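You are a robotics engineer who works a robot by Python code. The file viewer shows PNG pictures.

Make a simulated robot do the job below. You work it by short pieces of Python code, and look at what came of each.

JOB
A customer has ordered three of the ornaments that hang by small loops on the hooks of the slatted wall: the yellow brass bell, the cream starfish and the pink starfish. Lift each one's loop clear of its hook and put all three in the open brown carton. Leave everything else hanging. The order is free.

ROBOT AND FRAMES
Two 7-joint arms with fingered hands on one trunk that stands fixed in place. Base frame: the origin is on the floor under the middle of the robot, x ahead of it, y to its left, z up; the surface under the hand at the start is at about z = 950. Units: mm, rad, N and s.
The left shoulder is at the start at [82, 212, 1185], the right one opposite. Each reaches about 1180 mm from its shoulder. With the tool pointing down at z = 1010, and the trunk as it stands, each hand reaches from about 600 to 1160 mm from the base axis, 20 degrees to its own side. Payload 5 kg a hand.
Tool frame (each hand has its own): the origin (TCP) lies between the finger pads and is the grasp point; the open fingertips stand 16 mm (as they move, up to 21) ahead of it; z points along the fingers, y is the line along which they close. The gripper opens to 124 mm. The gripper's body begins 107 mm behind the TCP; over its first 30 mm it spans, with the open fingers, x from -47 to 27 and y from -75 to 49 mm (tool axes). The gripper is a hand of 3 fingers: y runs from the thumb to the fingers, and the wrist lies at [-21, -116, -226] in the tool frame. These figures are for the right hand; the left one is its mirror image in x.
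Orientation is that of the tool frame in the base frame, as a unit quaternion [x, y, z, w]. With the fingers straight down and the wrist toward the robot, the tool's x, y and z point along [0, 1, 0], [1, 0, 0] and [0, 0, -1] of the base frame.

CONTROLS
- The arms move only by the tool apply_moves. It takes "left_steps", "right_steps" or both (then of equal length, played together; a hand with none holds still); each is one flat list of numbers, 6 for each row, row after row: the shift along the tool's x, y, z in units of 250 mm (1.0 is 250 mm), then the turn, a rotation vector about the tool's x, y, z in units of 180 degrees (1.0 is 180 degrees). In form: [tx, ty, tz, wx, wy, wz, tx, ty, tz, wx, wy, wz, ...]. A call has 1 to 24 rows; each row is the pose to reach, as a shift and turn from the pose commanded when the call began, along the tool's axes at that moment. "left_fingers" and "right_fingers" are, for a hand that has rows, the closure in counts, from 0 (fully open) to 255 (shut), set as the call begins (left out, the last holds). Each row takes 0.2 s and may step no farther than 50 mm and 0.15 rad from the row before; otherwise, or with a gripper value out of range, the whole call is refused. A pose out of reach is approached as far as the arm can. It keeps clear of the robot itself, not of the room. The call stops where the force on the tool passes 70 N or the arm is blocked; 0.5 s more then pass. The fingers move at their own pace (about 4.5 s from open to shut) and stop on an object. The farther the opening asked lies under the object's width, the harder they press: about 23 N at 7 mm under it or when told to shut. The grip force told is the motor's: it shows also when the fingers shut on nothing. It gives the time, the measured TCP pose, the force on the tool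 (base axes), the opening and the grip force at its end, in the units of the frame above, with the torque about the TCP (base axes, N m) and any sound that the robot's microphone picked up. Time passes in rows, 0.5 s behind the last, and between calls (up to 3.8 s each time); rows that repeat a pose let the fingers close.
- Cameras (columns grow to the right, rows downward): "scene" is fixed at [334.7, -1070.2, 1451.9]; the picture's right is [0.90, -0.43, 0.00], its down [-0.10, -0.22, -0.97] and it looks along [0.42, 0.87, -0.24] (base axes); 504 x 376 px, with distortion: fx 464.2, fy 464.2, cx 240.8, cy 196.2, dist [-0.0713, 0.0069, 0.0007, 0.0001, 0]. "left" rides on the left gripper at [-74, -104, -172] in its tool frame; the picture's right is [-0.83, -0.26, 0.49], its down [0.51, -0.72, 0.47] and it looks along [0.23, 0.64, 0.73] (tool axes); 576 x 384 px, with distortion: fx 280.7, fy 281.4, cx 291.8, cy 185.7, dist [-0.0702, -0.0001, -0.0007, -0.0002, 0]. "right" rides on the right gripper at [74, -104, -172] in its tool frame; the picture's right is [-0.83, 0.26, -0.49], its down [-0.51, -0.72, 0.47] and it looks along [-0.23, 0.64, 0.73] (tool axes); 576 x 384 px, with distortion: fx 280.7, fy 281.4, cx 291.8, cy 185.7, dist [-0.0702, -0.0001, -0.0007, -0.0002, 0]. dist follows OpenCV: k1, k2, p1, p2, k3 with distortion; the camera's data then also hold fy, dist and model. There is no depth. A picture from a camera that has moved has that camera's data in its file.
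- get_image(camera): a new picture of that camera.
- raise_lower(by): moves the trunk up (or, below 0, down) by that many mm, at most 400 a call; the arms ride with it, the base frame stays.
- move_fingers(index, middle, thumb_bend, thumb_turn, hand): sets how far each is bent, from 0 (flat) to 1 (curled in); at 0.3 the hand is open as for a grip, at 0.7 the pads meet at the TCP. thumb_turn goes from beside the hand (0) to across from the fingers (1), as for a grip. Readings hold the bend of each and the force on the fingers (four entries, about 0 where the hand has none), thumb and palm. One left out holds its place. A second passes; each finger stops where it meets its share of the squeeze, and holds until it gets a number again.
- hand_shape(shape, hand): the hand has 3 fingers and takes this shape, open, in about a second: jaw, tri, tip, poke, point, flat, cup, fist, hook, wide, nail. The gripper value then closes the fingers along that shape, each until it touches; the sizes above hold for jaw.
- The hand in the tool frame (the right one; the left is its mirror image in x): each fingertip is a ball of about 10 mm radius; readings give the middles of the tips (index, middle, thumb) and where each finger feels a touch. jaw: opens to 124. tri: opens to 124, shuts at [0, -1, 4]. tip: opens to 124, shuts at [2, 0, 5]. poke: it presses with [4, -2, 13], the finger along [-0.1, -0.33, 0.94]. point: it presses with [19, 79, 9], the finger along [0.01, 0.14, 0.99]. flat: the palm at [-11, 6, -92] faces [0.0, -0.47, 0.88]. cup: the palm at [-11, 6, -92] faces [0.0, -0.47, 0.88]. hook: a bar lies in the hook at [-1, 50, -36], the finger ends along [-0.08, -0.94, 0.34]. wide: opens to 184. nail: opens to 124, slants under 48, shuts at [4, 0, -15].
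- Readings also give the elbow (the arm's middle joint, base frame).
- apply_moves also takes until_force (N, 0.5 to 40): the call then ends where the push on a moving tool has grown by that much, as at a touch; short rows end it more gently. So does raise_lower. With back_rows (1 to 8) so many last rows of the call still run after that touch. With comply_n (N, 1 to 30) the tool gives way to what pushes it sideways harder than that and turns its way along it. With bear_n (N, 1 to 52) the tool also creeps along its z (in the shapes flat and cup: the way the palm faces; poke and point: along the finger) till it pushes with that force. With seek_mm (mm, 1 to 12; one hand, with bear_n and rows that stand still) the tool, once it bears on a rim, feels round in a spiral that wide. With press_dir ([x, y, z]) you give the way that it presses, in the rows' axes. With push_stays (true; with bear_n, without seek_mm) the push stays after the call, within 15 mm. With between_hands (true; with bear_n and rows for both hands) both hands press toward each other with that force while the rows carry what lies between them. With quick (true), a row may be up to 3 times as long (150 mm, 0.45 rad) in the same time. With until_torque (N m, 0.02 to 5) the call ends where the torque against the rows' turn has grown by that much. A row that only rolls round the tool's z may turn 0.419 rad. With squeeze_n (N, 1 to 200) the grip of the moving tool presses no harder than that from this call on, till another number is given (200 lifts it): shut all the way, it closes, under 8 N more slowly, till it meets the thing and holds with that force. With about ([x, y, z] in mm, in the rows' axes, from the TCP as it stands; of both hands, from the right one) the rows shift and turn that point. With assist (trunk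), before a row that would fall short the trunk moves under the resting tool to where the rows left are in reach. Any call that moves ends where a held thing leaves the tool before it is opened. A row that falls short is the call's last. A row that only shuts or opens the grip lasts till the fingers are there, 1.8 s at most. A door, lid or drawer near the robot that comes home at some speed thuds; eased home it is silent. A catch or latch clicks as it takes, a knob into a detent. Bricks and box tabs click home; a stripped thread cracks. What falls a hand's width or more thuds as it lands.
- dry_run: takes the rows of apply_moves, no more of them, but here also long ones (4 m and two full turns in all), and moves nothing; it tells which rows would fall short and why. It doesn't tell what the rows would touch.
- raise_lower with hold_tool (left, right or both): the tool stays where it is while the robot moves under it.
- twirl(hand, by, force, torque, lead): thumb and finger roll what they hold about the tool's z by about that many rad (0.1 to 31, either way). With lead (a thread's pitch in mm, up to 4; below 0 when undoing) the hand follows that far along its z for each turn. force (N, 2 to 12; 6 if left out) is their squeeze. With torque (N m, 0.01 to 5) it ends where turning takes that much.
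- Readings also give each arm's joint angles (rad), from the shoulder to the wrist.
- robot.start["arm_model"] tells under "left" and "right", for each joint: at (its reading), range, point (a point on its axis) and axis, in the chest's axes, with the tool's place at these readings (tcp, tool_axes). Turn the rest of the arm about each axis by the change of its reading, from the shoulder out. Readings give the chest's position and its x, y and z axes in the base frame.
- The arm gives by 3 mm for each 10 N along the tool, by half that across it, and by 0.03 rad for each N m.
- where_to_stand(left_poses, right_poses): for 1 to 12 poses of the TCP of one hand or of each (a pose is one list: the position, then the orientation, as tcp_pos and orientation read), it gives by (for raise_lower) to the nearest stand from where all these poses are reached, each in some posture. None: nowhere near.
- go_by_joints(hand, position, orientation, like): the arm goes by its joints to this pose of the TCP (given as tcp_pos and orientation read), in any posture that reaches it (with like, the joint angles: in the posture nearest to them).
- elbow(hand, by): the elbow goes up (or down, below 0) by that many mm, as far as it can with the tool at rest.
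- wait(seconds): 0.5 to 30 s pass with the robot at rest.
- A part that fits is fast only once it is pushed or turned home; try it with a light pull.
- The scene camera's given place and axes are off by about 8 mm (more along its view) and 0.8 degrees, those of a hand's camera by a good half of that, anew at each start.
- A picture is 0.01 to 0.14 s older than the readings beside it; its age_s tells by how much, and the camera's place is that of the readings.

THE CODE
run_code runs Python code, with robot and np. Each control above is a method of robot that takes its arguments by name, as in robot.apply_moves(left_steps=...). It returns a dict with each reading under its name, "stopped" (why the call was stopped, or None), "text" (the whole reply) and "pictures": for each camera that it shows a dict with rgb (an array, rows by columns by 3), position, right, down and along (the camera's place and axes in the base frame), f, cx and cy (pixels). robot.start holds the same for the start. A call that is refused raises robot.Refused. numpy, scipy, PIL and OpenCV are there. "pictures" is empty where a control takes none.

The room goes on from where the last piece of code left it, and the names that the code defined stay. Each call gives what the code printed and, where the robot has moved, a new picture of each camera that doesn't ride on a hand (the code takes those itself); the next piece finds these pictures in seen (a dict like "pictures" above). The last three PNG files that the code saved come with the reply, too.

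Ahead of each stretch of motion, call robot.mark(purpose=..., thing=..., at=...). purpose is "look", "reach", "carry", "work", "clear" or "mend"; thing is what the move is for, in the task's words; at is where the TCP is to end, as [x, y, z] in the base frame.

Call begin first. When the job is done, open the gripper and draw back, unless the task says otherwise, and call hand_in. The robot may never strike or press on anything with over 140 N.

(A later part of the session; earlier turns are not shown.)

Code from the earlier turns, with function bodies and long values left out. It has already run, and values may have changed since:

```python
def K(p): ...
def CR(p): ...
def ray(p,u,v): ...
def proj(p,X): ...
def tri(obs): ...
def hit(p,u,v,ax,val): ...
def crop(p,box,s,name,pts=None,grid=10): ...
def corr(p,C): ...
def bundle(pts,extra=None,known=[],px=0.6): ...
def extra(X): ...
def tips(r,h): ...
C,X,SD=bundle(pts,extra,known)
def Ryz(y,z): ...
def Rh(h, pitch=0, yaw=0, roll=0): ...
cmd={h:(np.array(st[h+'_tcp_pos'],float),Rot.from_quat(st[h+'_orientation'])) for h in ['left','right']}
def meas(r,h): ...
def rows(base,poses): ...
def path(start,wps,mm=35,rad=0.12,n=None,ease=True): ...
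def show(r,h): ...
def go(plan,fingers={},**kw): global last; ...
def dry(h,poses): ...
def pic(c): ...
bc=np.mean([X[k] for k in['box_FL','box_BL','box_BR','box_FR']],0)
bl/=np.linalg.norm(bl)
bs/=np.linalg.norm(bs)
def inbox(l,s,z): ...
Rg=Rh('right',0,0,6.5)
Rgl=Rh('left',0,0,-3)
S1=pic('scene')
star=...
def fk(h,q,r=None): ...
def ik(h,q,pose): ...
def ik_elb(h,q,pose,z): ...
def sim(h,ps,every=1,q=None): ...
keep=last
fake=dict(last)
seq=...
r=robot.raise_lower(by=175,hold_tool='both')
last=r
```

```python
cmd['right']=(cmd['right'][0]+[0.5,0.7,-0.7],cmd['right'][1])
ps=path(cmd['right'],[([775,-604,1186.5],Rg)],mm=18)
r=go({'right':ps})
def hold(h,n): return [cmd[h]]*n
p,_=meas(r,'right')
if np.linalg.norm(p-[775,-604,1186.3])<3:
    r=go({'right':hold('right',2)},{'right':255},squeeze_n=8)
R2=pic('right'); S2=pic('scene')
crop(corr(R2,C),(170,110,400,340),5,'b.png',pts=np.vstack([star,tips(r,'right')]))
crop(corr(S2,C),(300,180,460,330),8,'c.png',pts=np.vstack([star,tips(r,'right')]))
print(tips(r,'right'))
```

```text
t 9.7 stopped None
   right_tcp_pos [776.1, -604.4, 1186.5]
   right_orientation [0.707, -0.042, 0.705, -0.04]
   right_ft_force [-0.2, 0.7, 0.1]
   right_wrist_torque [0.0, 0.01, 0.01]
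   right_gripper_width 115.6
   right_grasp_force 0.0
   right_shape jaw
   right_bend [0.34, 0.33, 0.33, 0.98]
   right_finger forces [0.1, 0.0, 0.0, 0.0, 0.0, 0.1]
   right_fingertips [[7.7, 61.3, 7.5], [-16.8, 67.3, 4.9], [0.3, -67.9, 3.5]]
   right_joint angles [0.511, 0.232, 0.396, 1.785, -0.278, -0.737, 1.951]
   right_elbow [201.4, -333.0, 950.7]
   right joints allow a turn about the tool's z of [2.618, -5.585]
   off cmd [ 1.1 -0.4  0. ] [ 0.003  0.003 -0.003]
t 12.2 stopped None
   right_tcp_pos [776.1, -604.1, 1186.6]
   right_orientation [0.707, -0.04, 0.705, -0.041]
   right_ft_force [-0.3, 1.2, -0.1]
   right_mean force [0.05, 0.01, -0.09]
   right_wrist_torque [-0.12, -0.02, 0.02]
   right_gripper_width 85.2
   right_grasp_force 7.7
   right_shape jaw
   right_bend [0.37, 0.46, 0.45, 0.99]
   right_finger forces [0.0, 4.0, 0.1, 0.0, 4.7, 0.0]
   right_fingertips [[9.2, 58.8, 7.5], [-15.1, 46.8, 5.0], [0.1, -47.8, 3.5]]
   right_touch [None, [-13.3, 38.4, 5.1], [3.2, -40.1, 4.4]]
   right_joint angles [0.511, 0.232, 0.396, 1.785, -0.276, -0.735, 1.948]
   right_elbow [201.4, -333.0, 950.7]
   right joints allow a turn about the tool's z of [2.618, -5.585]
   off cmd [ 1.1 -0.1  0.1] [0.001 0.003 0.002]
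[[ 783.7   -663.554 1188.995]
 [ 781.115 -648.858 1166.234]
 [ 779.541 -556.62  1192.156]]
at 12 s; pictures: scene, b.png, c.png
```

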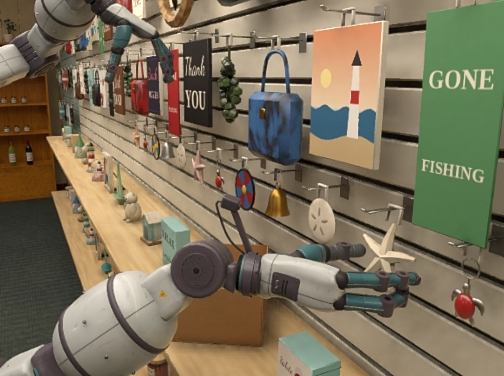

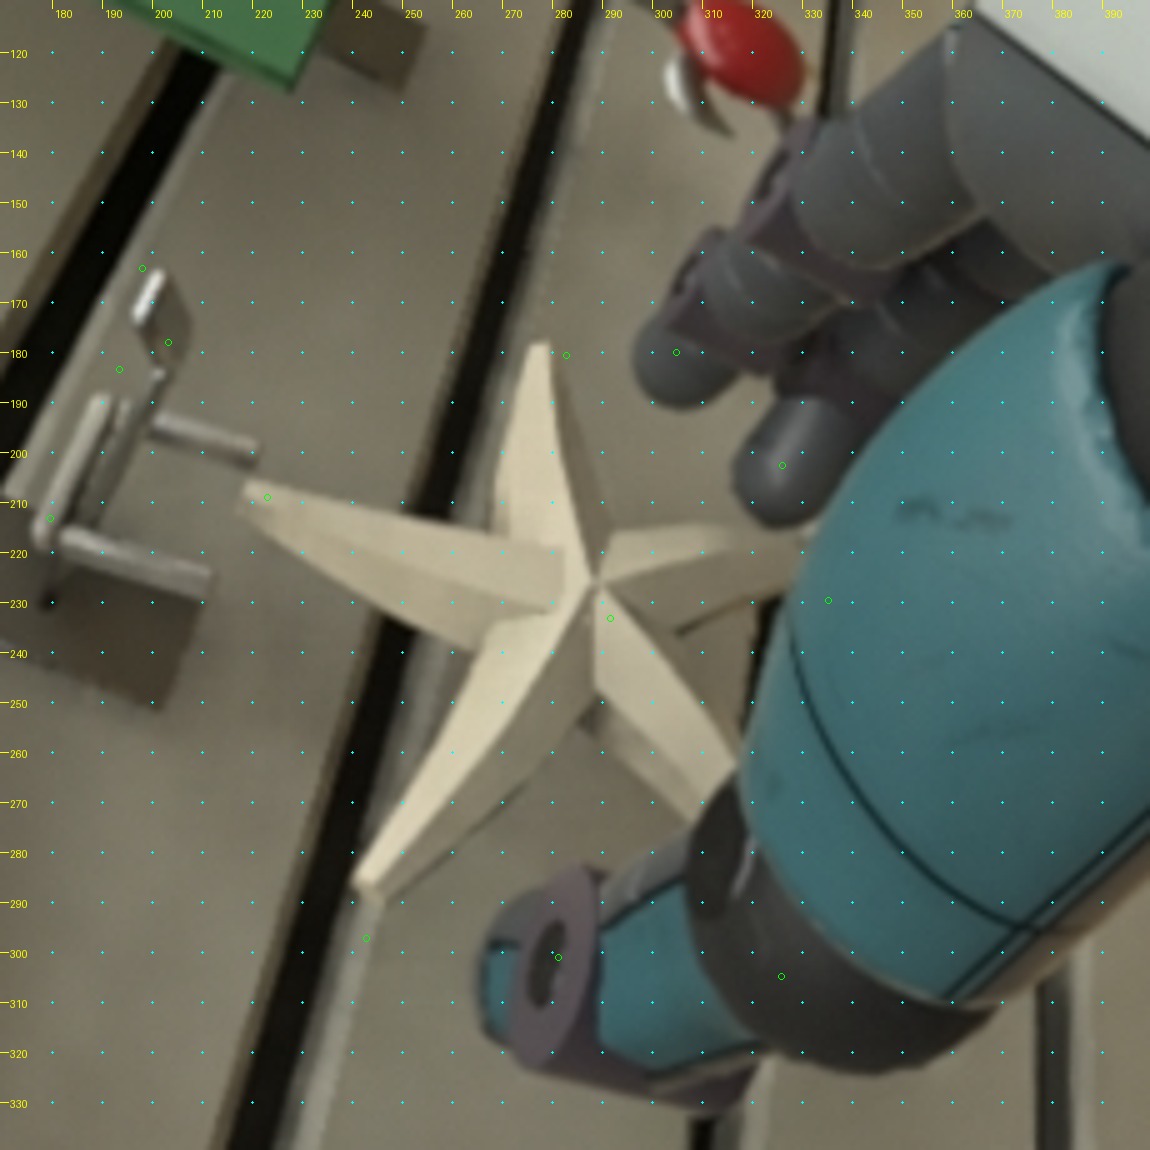

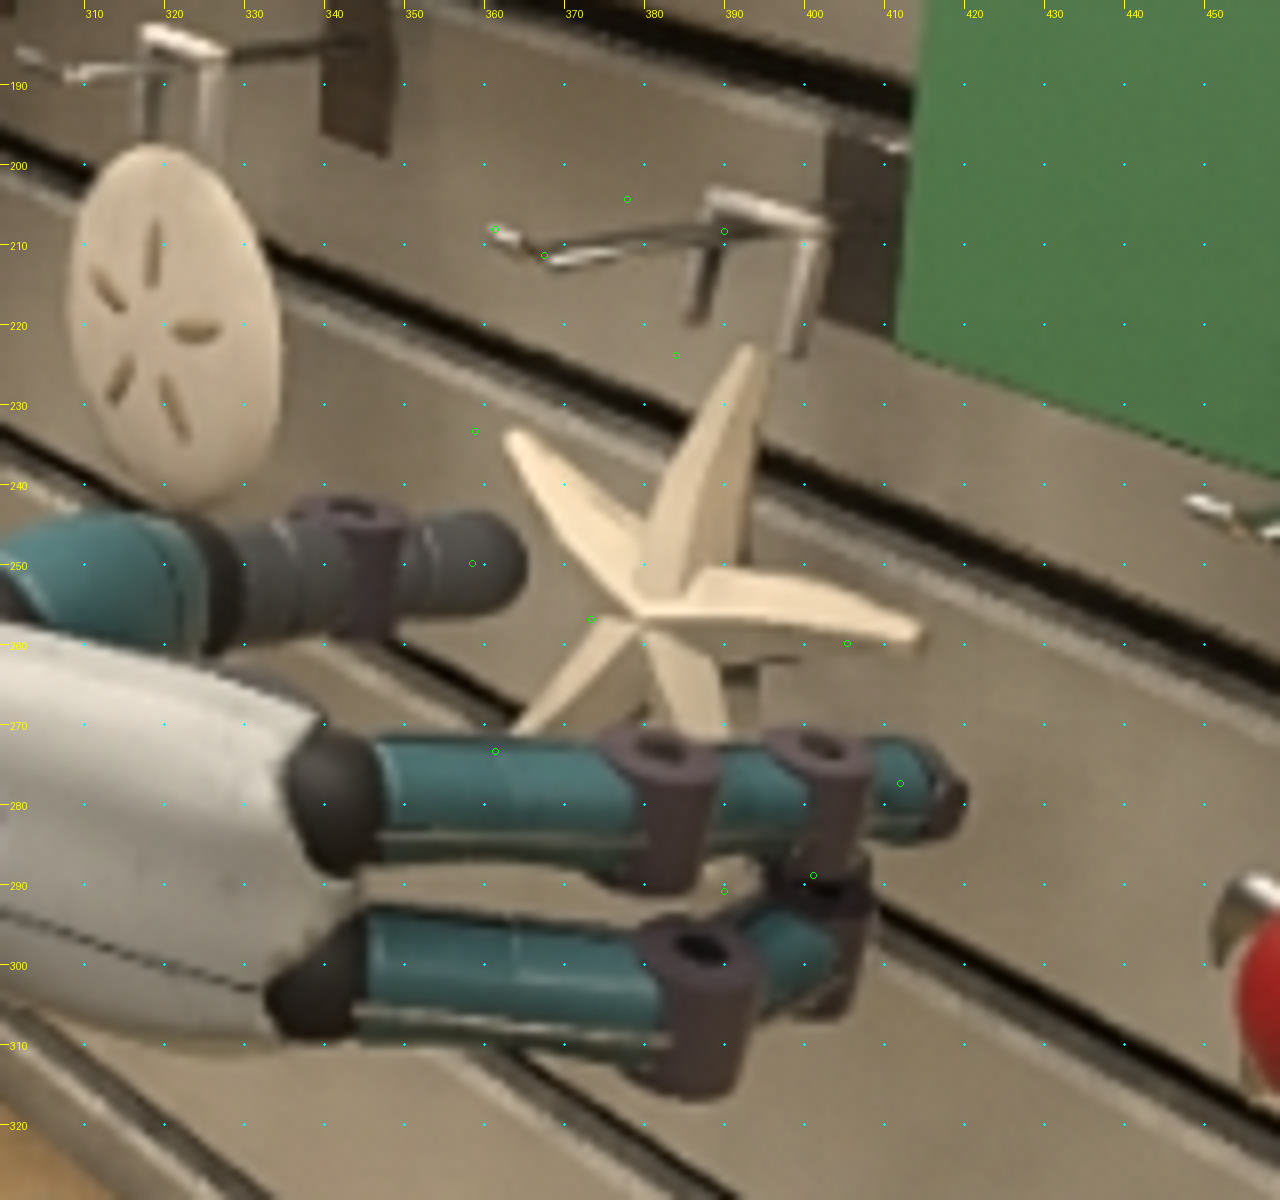

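```python
r=robot.get_image(camera='right'); print(r['text'])
R2=r['pictures']['right'];R2['cam']='right'; S2=pic('scene')
R2c,S2c=corr(R2,C),corr(S2,C)
for n,o in dict(top=[(S2c,394,223),(R2c,218.5,209)],armL=[(S2c,363.7,234),(R2c,242.5,287)],armR=[(S2c,413.7,259),(R2c,277.7,179)],c=[(S2c,379.5,256),(R2c,288.3,226.5)],loopL=[(S2c,389,204),(R2c,177.7,216)],loopR=[(S2c,401,208),(R2c,189.5,190)],tip=[(S2c,361.5,208.3),(R2c,199.5,168)]).items():
    print(n,tri(o))
crop(R2c,(170,110,400,340),5,'b.png')
crop(S2c,(300,180,460,330),8,'c.png')
```

```text
taken
top (array([ 795.221, -609.49 , 1248.797]), [array([ 0., -0.]), array([-0.1, -0. ])])
armL (array([ 785.408, -558.84 , 1218.011]), [array([ 0. , -0.1]), array([0., 0.])])
armR (array([ 790.639, -656.478, 1211.676]), [array([-0. ,  0.1]), array([-0.2, -0. ])])
c (array([ 774.93 , -607.272, 1200.516]), [array([-0.2,  0.5]), array([-1.1, -0.1])])
loopL (array([ 798.081, -593.453, 1272.687]), [array([ 0. , -0.1]), array([0.2, 0. ])])
loopR (array([ 798.807, -616.593, 1272.872]), [array([ 0. , -0.3]), array([0.6, 0.1])])
tip (array([ 742.68 , -598.993, 1273.678]), [array([-0. ,  0.4]), array([-1. , -0.2])])
at 12 s; pictures: b.png, c.png
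```

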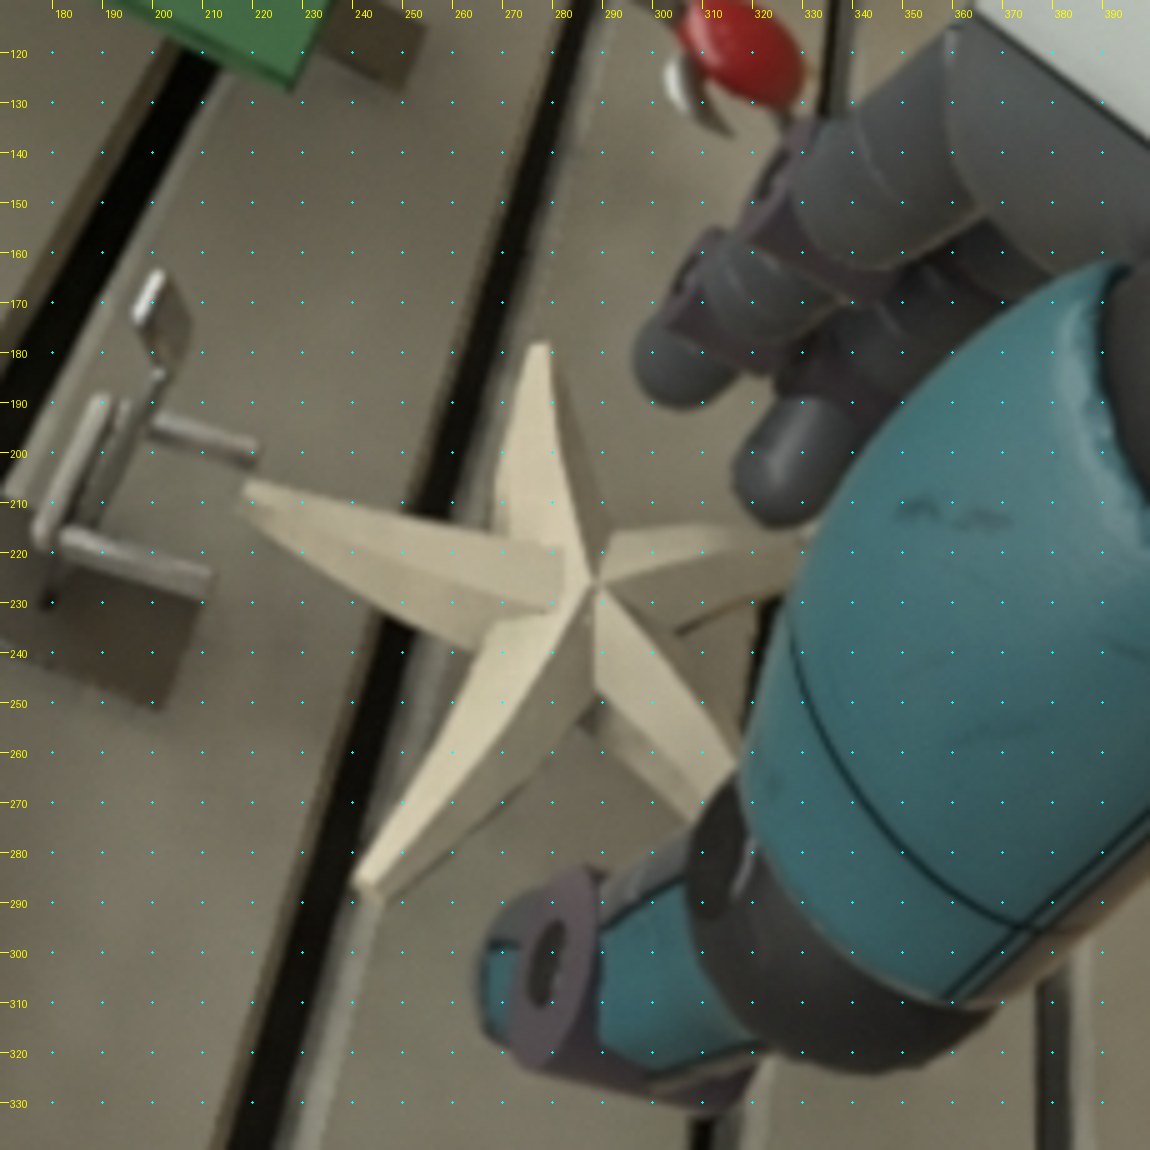

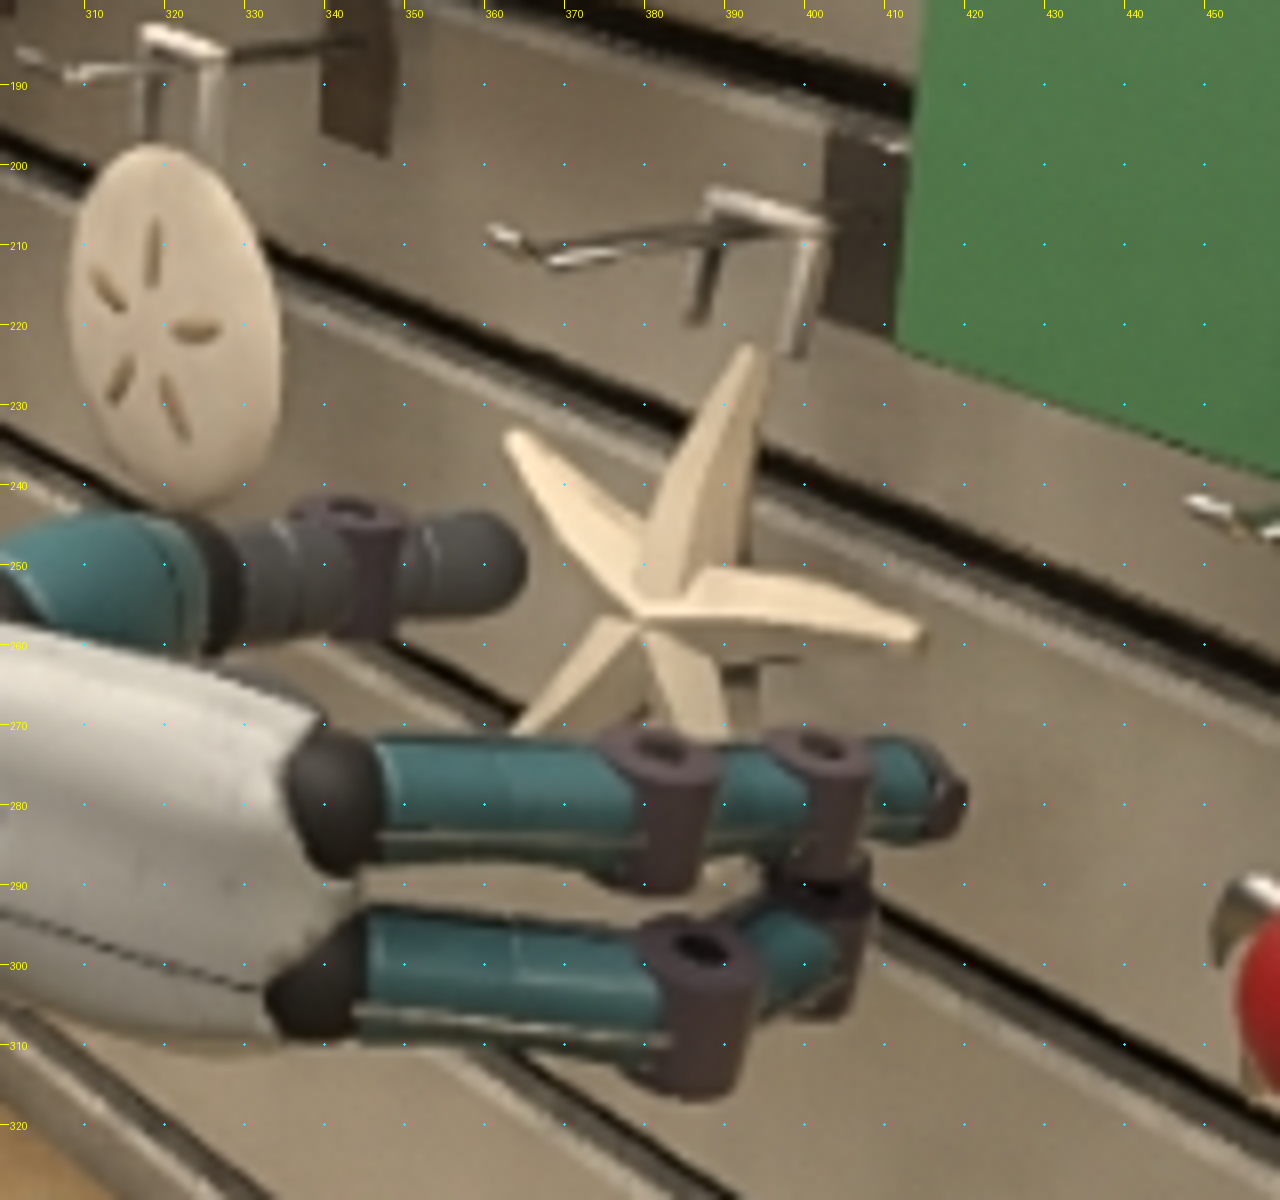

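```python
robot.mark(purpose='carry',thing='cream starfish',at=[float(v) for v in inbox(-50,0,975)])
p0=cmd['right'][0]
ps=[(p0+[-1,2,3.5],Rg),(p0+[-4,4,7],Rg),(p0+[-12,4.5,7.5],Rg),(p0+[-22,4.5,8],Rg),(p0+[-32,4.5,8],Rg),(p0+[-38,4.5,8.5],Rg)]
r=go({'right':ps},squeeze_n=11,until_force=4)
R3=pic('right'); S3=pic('scene')
crop(corr(R3,C),(170,130,400,360),5,'b.png',pts=np.vstack([star[-2:],tips(r,'right')]))
crop(corr(S3,C),(290,170,450,320),8,'c.png',pts=np.vstack([star[-2:],tips(r,'right')]))
```

```text
t 14.4 stopped None
   right_tcp_pos [736.0, -599.7, 1195.1]
   right_orientation [0.708, -0.04, 0.704, -0.042]
   right_ft_force [0.0, -0.2, -0.5]
   right_wrist_torque [-0.01, 0.02, 0.01]
   right_gripper_width 68.0
   right_grasp_force 10.9
   right_shape jaw
   right_bend [0.44, 0.5, 0.5, 1.0]
   right_finger forces [0.1, 7.5, 0.0, 0.1, 7.0, 0.0]
   right_fingertips [[8.0, 47.5, 5.6], [-15.6, 41.3, 5.3], [0.2, -41.5, 4.5]]
   right_touch [None, [-14.2, 34.1, 5.8], [1.3, -33.4, 6.3]]
   right_joint angles [0.447, 0.237, 0.415, 1.894, -0.236, -0.789, 1.934]
   right_elbow [177.6, -339.4, 937.0]
   right joints allow a turn about the tool's z of [2.269, -5.585]
   off cmd [-1.  -0.2  0.1] [0.003 0.005 0.003]
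at 14 s; pictures: scene, b.png, c.png
```

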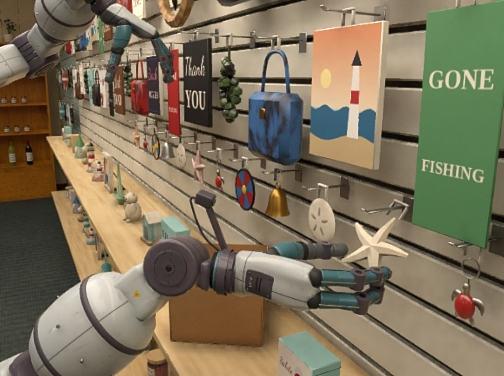

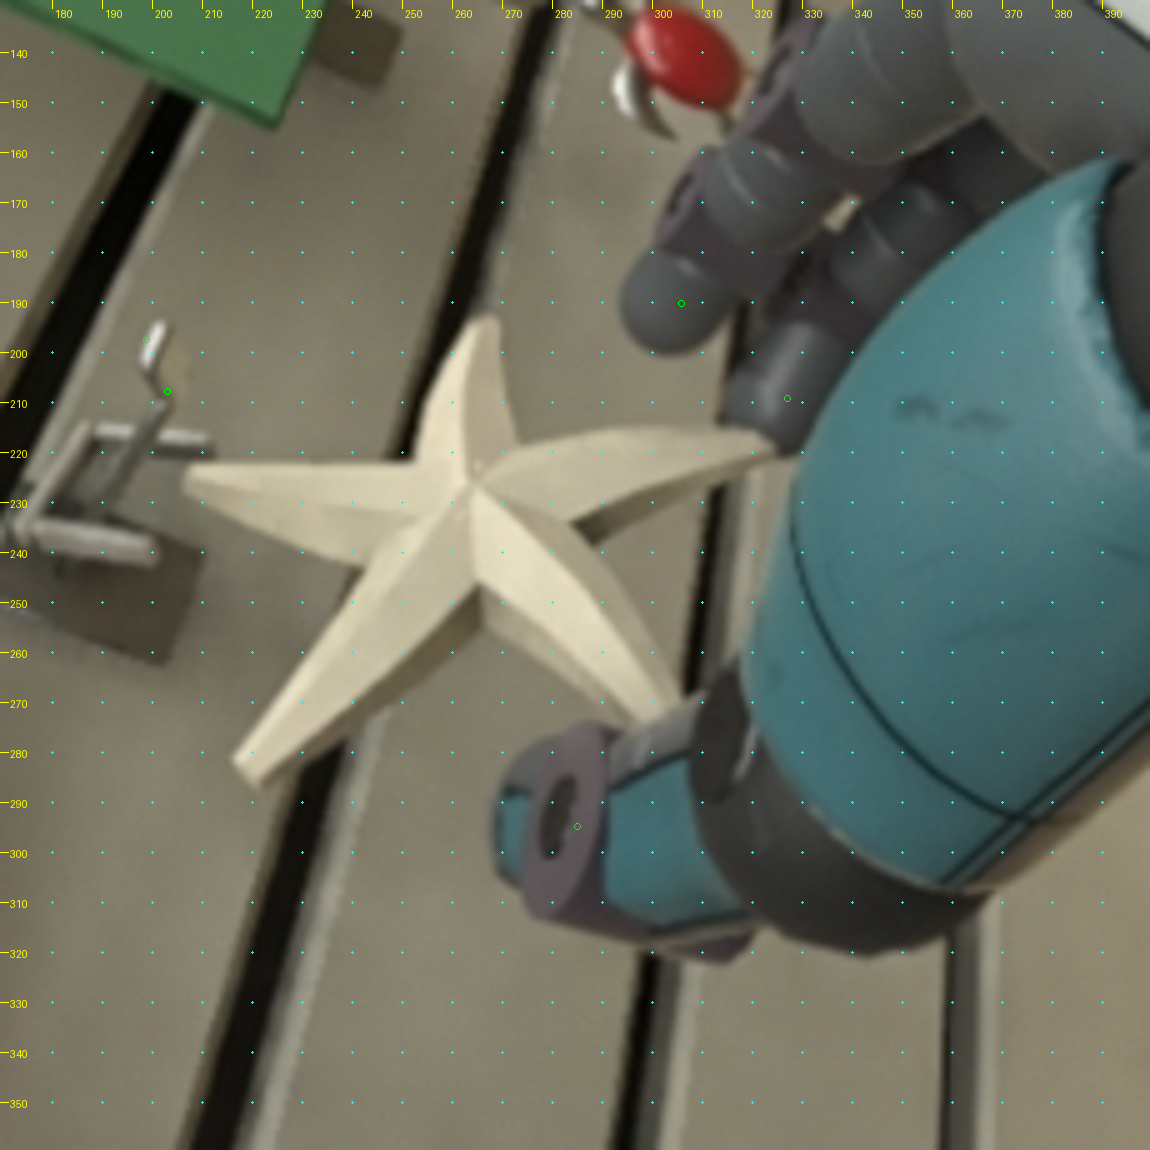

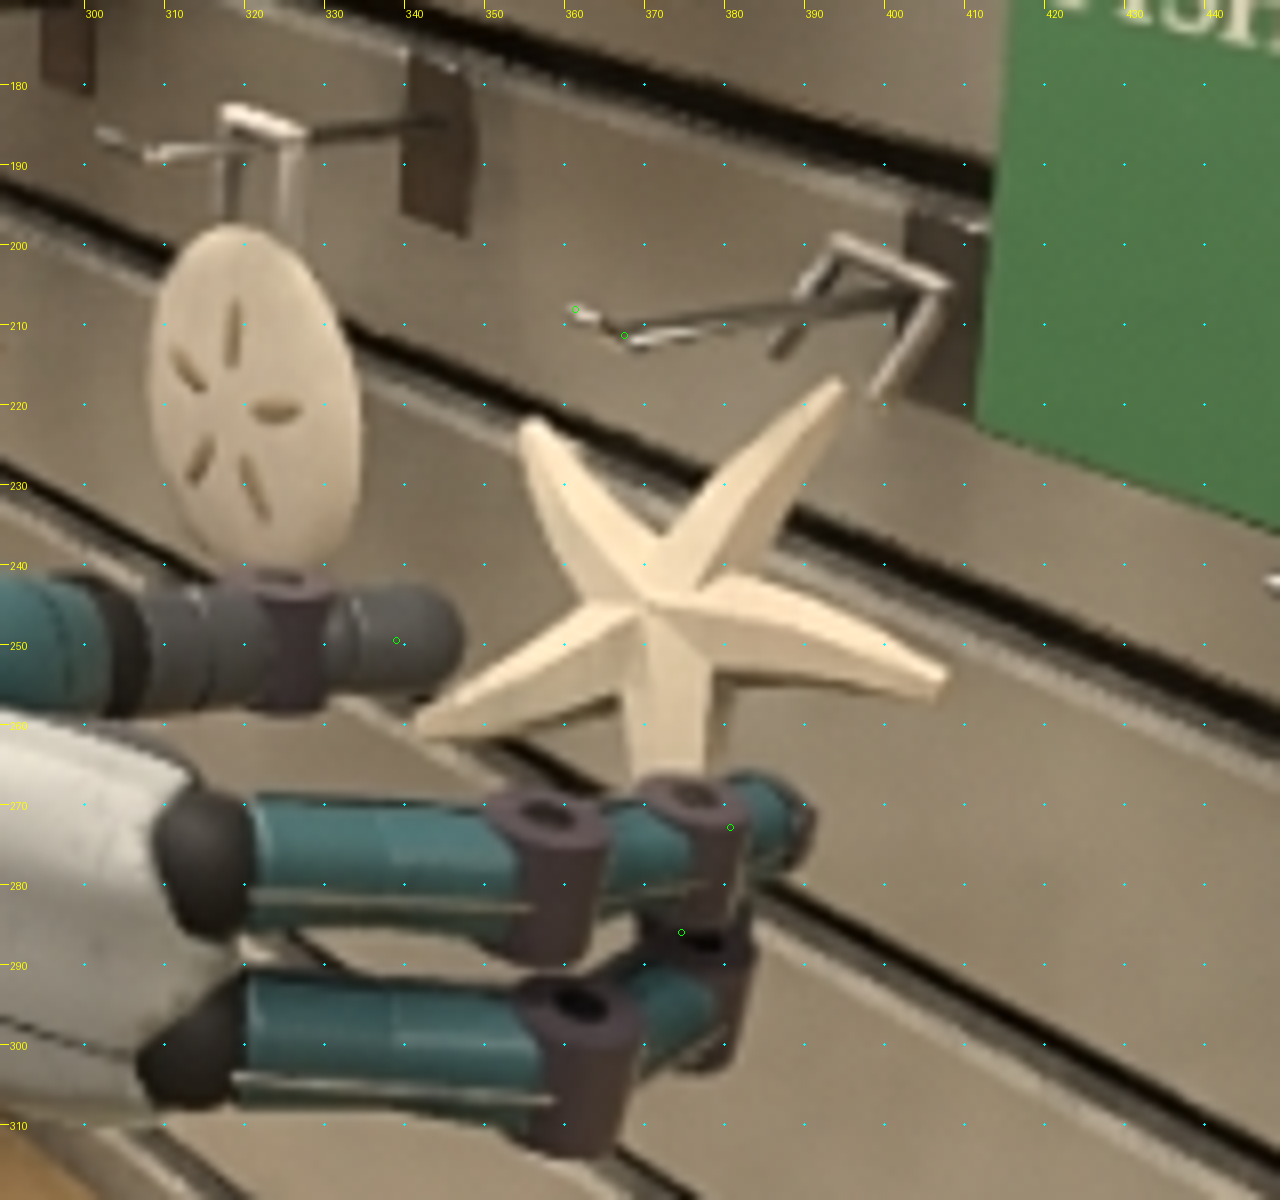

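```python
R3=pic('right'); S3=pic('scene')
R3c,S3c=corr(R3,C),corr(S3,C)
for n,o in dict(top=[(S3c,394,217.5),(R3c,207,225.5)],armL=[(S3c,355.8,222.7),(R3c,218.5,284)],armR=[(S3c,407,255),(R3c,266.5,193.5)],legL=[(S3c,342,260),(R3c,304,276)],c=[(S3c,370.5,244.7),(R3c,264,226)],loopL=[(S3c,394.5,199.7),(R3c,173.5,234.5)],loopR=[(S3c,407,205.3),(R3c,187.5,215.5)],loopLb=[(S3c,386.5,214),(R3c,200,239.5)],loopRb=[(S3c,398.8,219),(R3c,211,218.5)],tip=[(S3c,361.5,208.3),(R3c,200,198)]).items():
    print(n,tri(o))
print(tips(last,'right'))
p,Rm=meas(last,'right'); print(p+Rm.apply(last['right_touch'][1:]))
crop(R3c,(150,170,250,270),10,'b.png')
crop(S3c,(350,185,420,235),14,'c.png')
```

```text
top (array([ 794.497, -609.251, 1257.273]), [array([ 0. , -0.2]), array([0.2, 0.1])])
armL (array([ 768.085, -559.253, 1238.46 ]), [array([-0.,  0.]), array([-0.1,  0. ])])
armR (array([ 779.322, -654.571, 1218.966]), [array([ 0., -0.]), array([-0.,  0.])])
legL (array([ 735.496, -573.303, 1190.233]), [array([ 0.2, -0.4]), array([0.7, 0.1])])
c (array([ 755.663, -608.129, 1221.475]), [array([-0.1,  0.3]), array([-0.6, -0. ])])
loopL (array([ 805.781, -595.745, 1278.893]), [array([ 0. , -0.2]), array([0.3, 0.1])])
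loopR (array([ 808.811, -617.702, 1275.255]), [array([0. , 0.1]), array([-0.3, -0. ])])
loopLb (array([ 793.43 , -594.992, 1258.605]), [array([ 0. , -0.1]), array([0.1, 0. ])])
loopRb (array([ 795.91 , -617.269, 1256.615]), [array([-0. ,  0.1]), array([-0.3, -0. ])])
tip (array([ 741.384, -600.468, 1274.397]), [array([-0. ,  0.2]), array([-0.6, -0.1])])
[[ 741.765 -647.789 1197.517]
 [ 741.312 -638.9   1174.795]
 [ 740.398 -558.488 1200.078]]
[[ 741.802 -631.909 1177.016]
 [ 742.224 -566.655 1200.223]]
at 14 s; pictures: b.png, c.png
```

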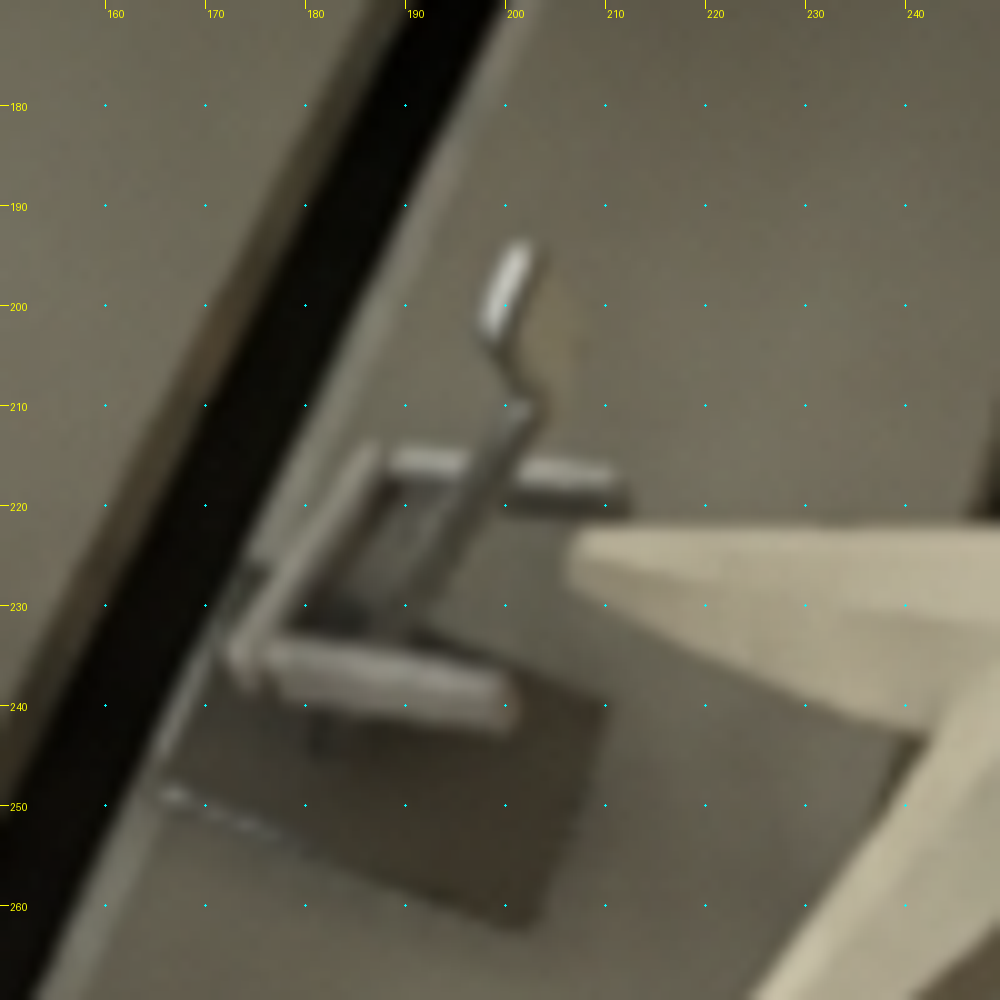

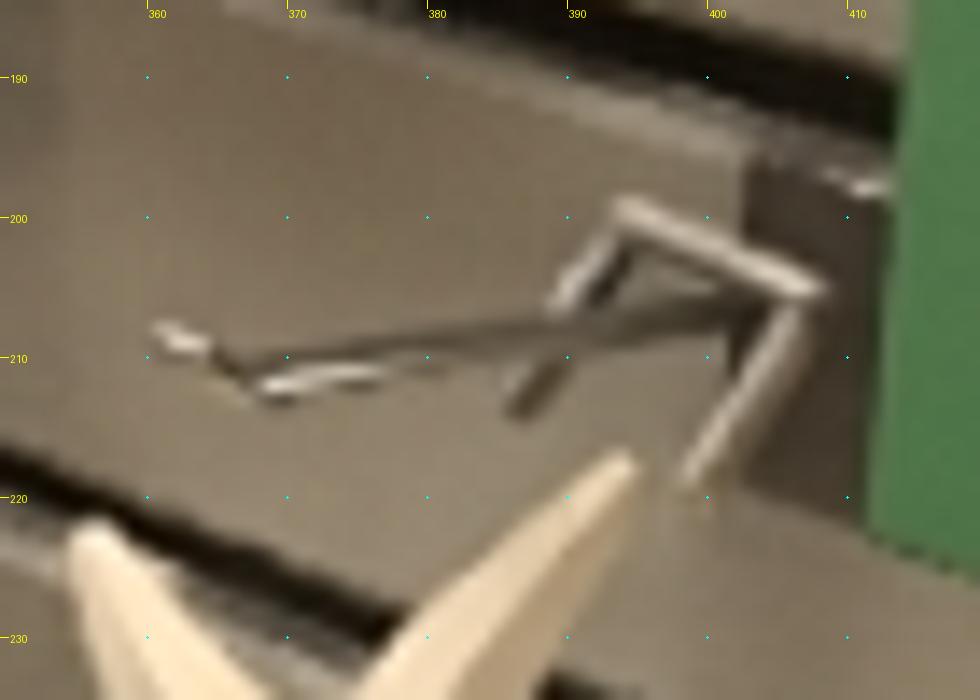

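```python
robot.mark(purpose='mend',thing='cream starfish',at=[791,-597,1199])
p0=cmd['right'][0]
ps=[(p0+np.array(d,float),Rg) for d in [(0,0,-4.5),(0,0,-9),(3,0,-14),(8,0,-18),(15,0,-22),(23,0,-25),(29,0,-26.5),(33,0,-27)]]
r=go({'right':ps},squeeze_n=5,until_force=4)
S4=pic('scene'); crop(corr(S4,C),(290,170,450,340),6,'a.png')
r=go({'right':hold('right',1)},{'right':0},squeeze_n=8)
R3=pic('right'); S3=pic('scene')
crop(corr(R3,C),(150,120,400,360),5,'b.png',pts=np.vstack([star,tips(r,'right')]))
crop(corr(S3,C),(290,170,450,340),7,'c.png',pts=np.vstack([star,tips(r,'right')]))
```

```text
t 15.7 stopped stopped in row 5 (right hand): the held thing left the tool; the commanded pose is now the measured one
   right_tcp_pos [746.2, -599.9, 1176.0]
   right_orientation [0.707, -0.041, 0.705, -0.042]
   right_ft_force [-0.7, 1.5, -0.2]
   right_wrist_torque [0.04, -0.02, 0.0]
   right_gripper_width 57.7
   right_grasp_force 0.0
   right_shape jaw
   right_bend [0.44, 0.56, 0.54, 1.0]
   right_finger forces [0.0, 0.0, 0.0, 0.0, 0.0, 0.0]
   right_fingertips [[7.7, 50.1, 5.2], [-15.3, 31.4, 4.9], [-0.3, -34.4, 2.5]]
   right_joint angles [0.449, 0.218, 0.419, 1.855, -0.255, -0.742, 1.939]
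   right_elbow [173.9, -329.0, 936.6]
   right joints allow a turn about the tool's z of [2.443, -5.585]
   stopped in row 5 (right hand) the held thing left the tool; the commanded pose is now the measured one
   off cmd [0. 0. 0.] [0. 0. 0.]
t 18.1 stopped None
   right_tcp_pos [746.2, -599.8, 1176.1]
   right_orientation [0.707, -0.041, 0.705, -0.041]
   right_ft_force [-0.6, 0.3, -0.7]
   right_mean force [-0.01, -0.07, -0.11]
   right_wrist_torque [0.0, -0.01, 0.03]
   right_gripper_width 117.2
   right_grasp_force 0.2
   right_shape jaw
   right_bend [0.3, 0.3, 0.34, 0.97]
   right_finger forces [0.1, 0.0, 0.1, 0.1, 0.0, 0.0]
   right_fingertips [[9.2, 71.0, 3.8], [-14.8, 72.4, 4.3], [-0.3, -72.9, 2.6]]
   right_joint angles [0.449, 0.218, 0.419, 1.855, -0.257, -0.742, 1.939]
   right_elbow [175.8, -325.6, 935.0]
   right joints allow a turn about the tool's z of [2.443, -5.585]
   off cmd [0.  0.1 0.1] [-0.001  0.    -0.001]
at 18 s; pictures: scene, a.png, b.png, c.png
```

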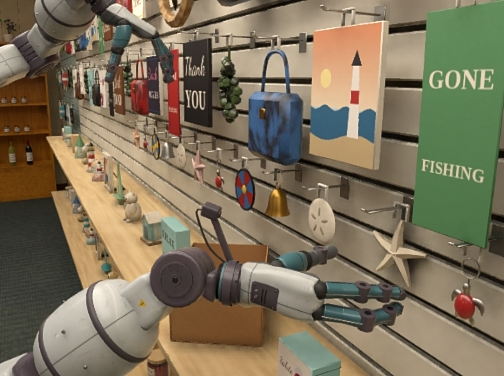

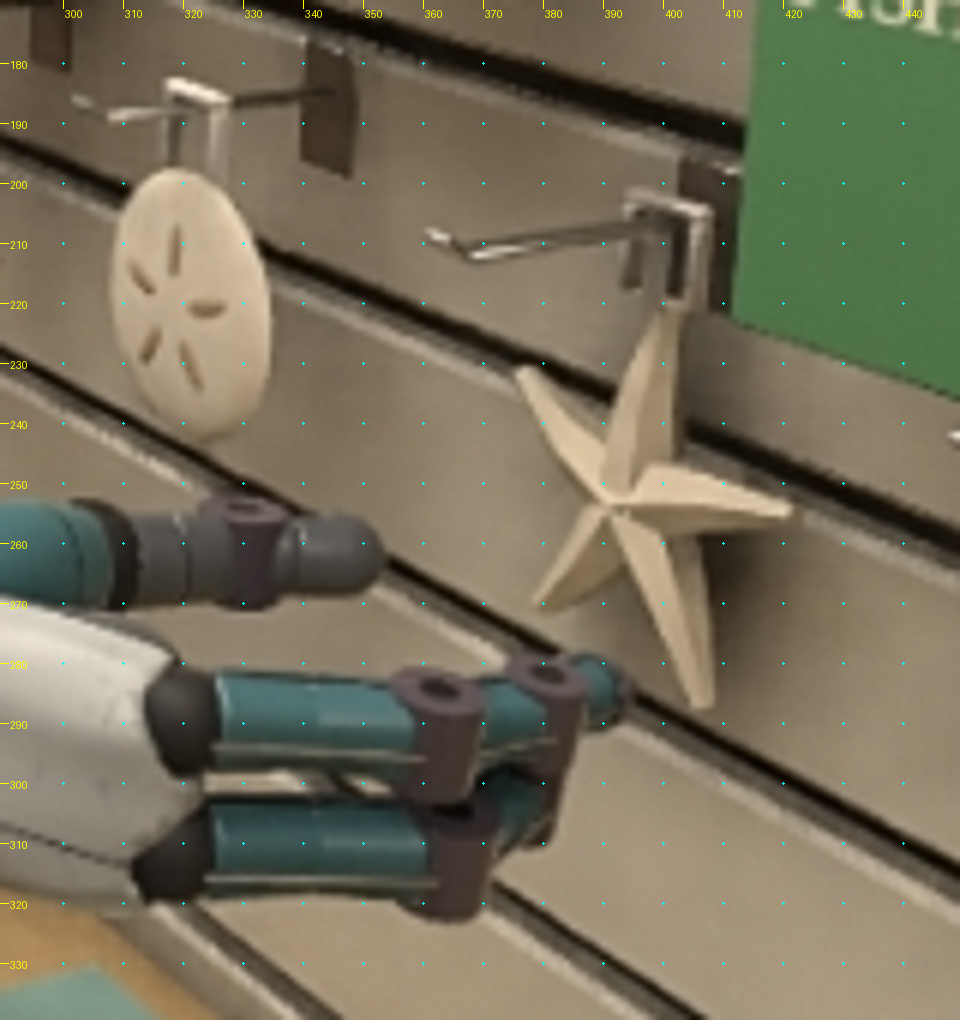

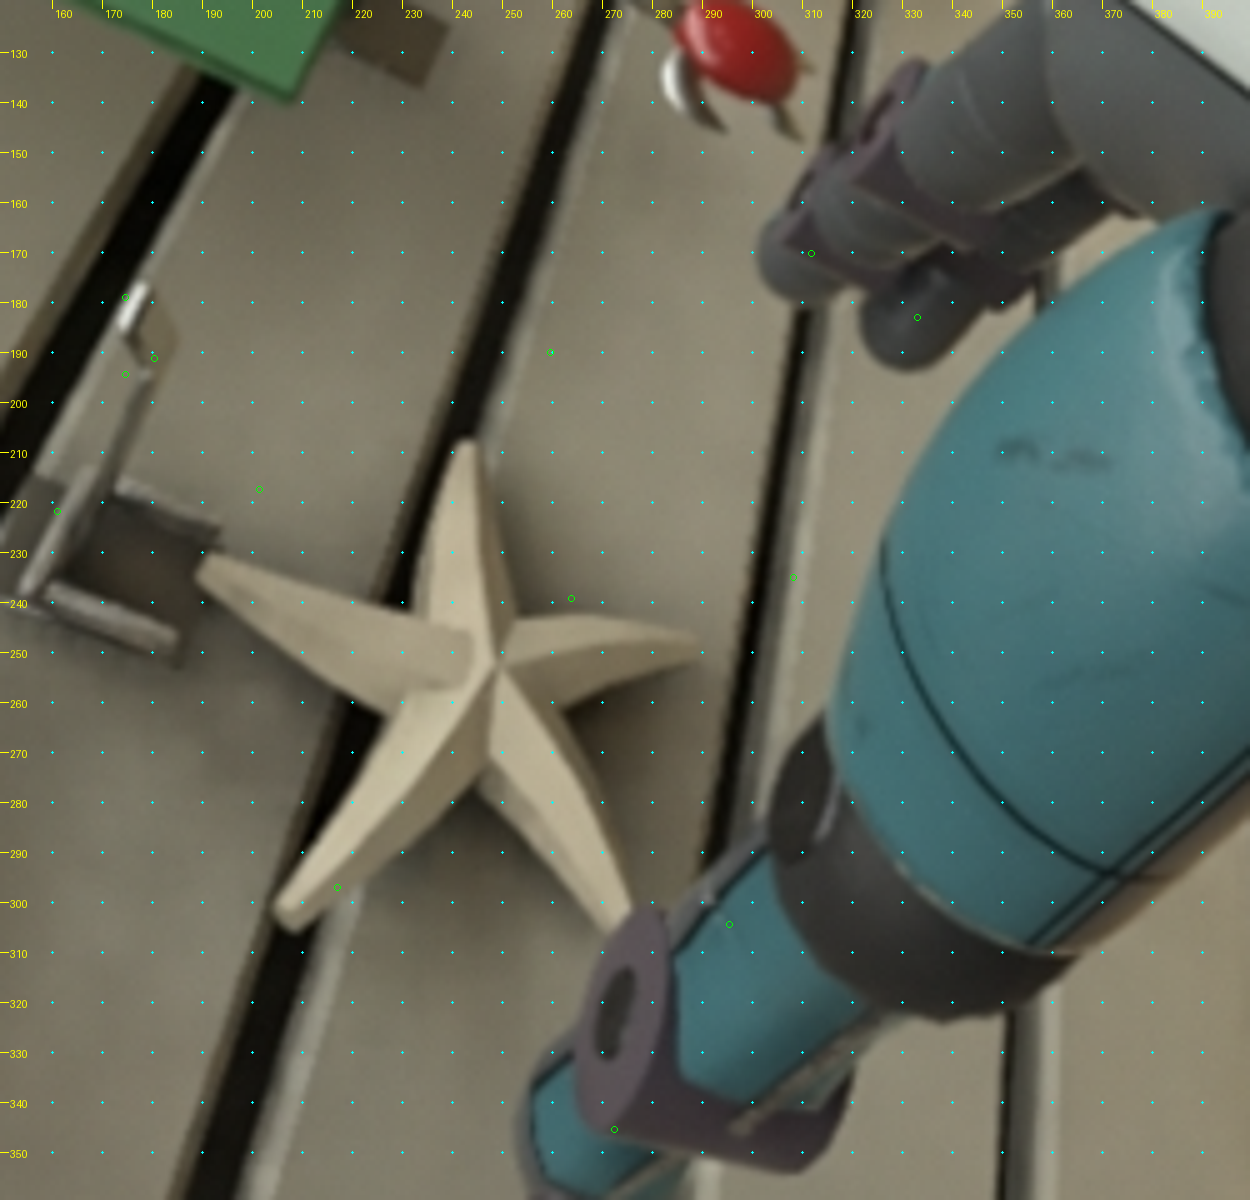

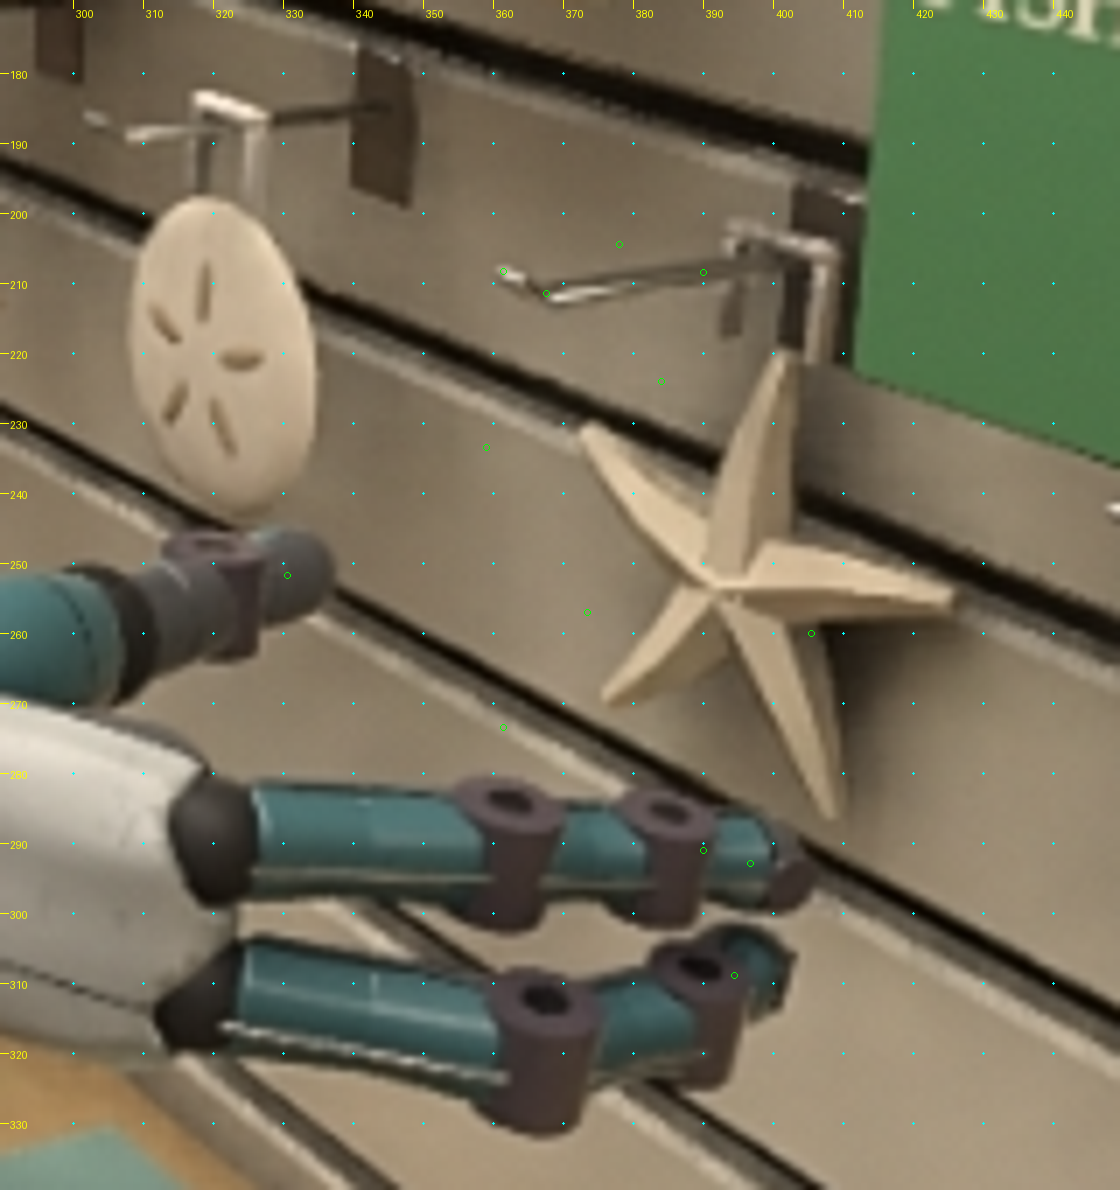

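```python
R4=pic('right'); S4=pic('scene'); R4c,S4c=corr(R4,C),corr(S4,C)
crop(R4c,(140,160,300,320),8,'b.png')
crop(S4c,(355,185,445,300),11,'c.png')
crop(R4c,(0,0,576,384),3,'a.png',grid=0)
```

```text
at 20 s; pictures: b.png, c.png, a.png
```

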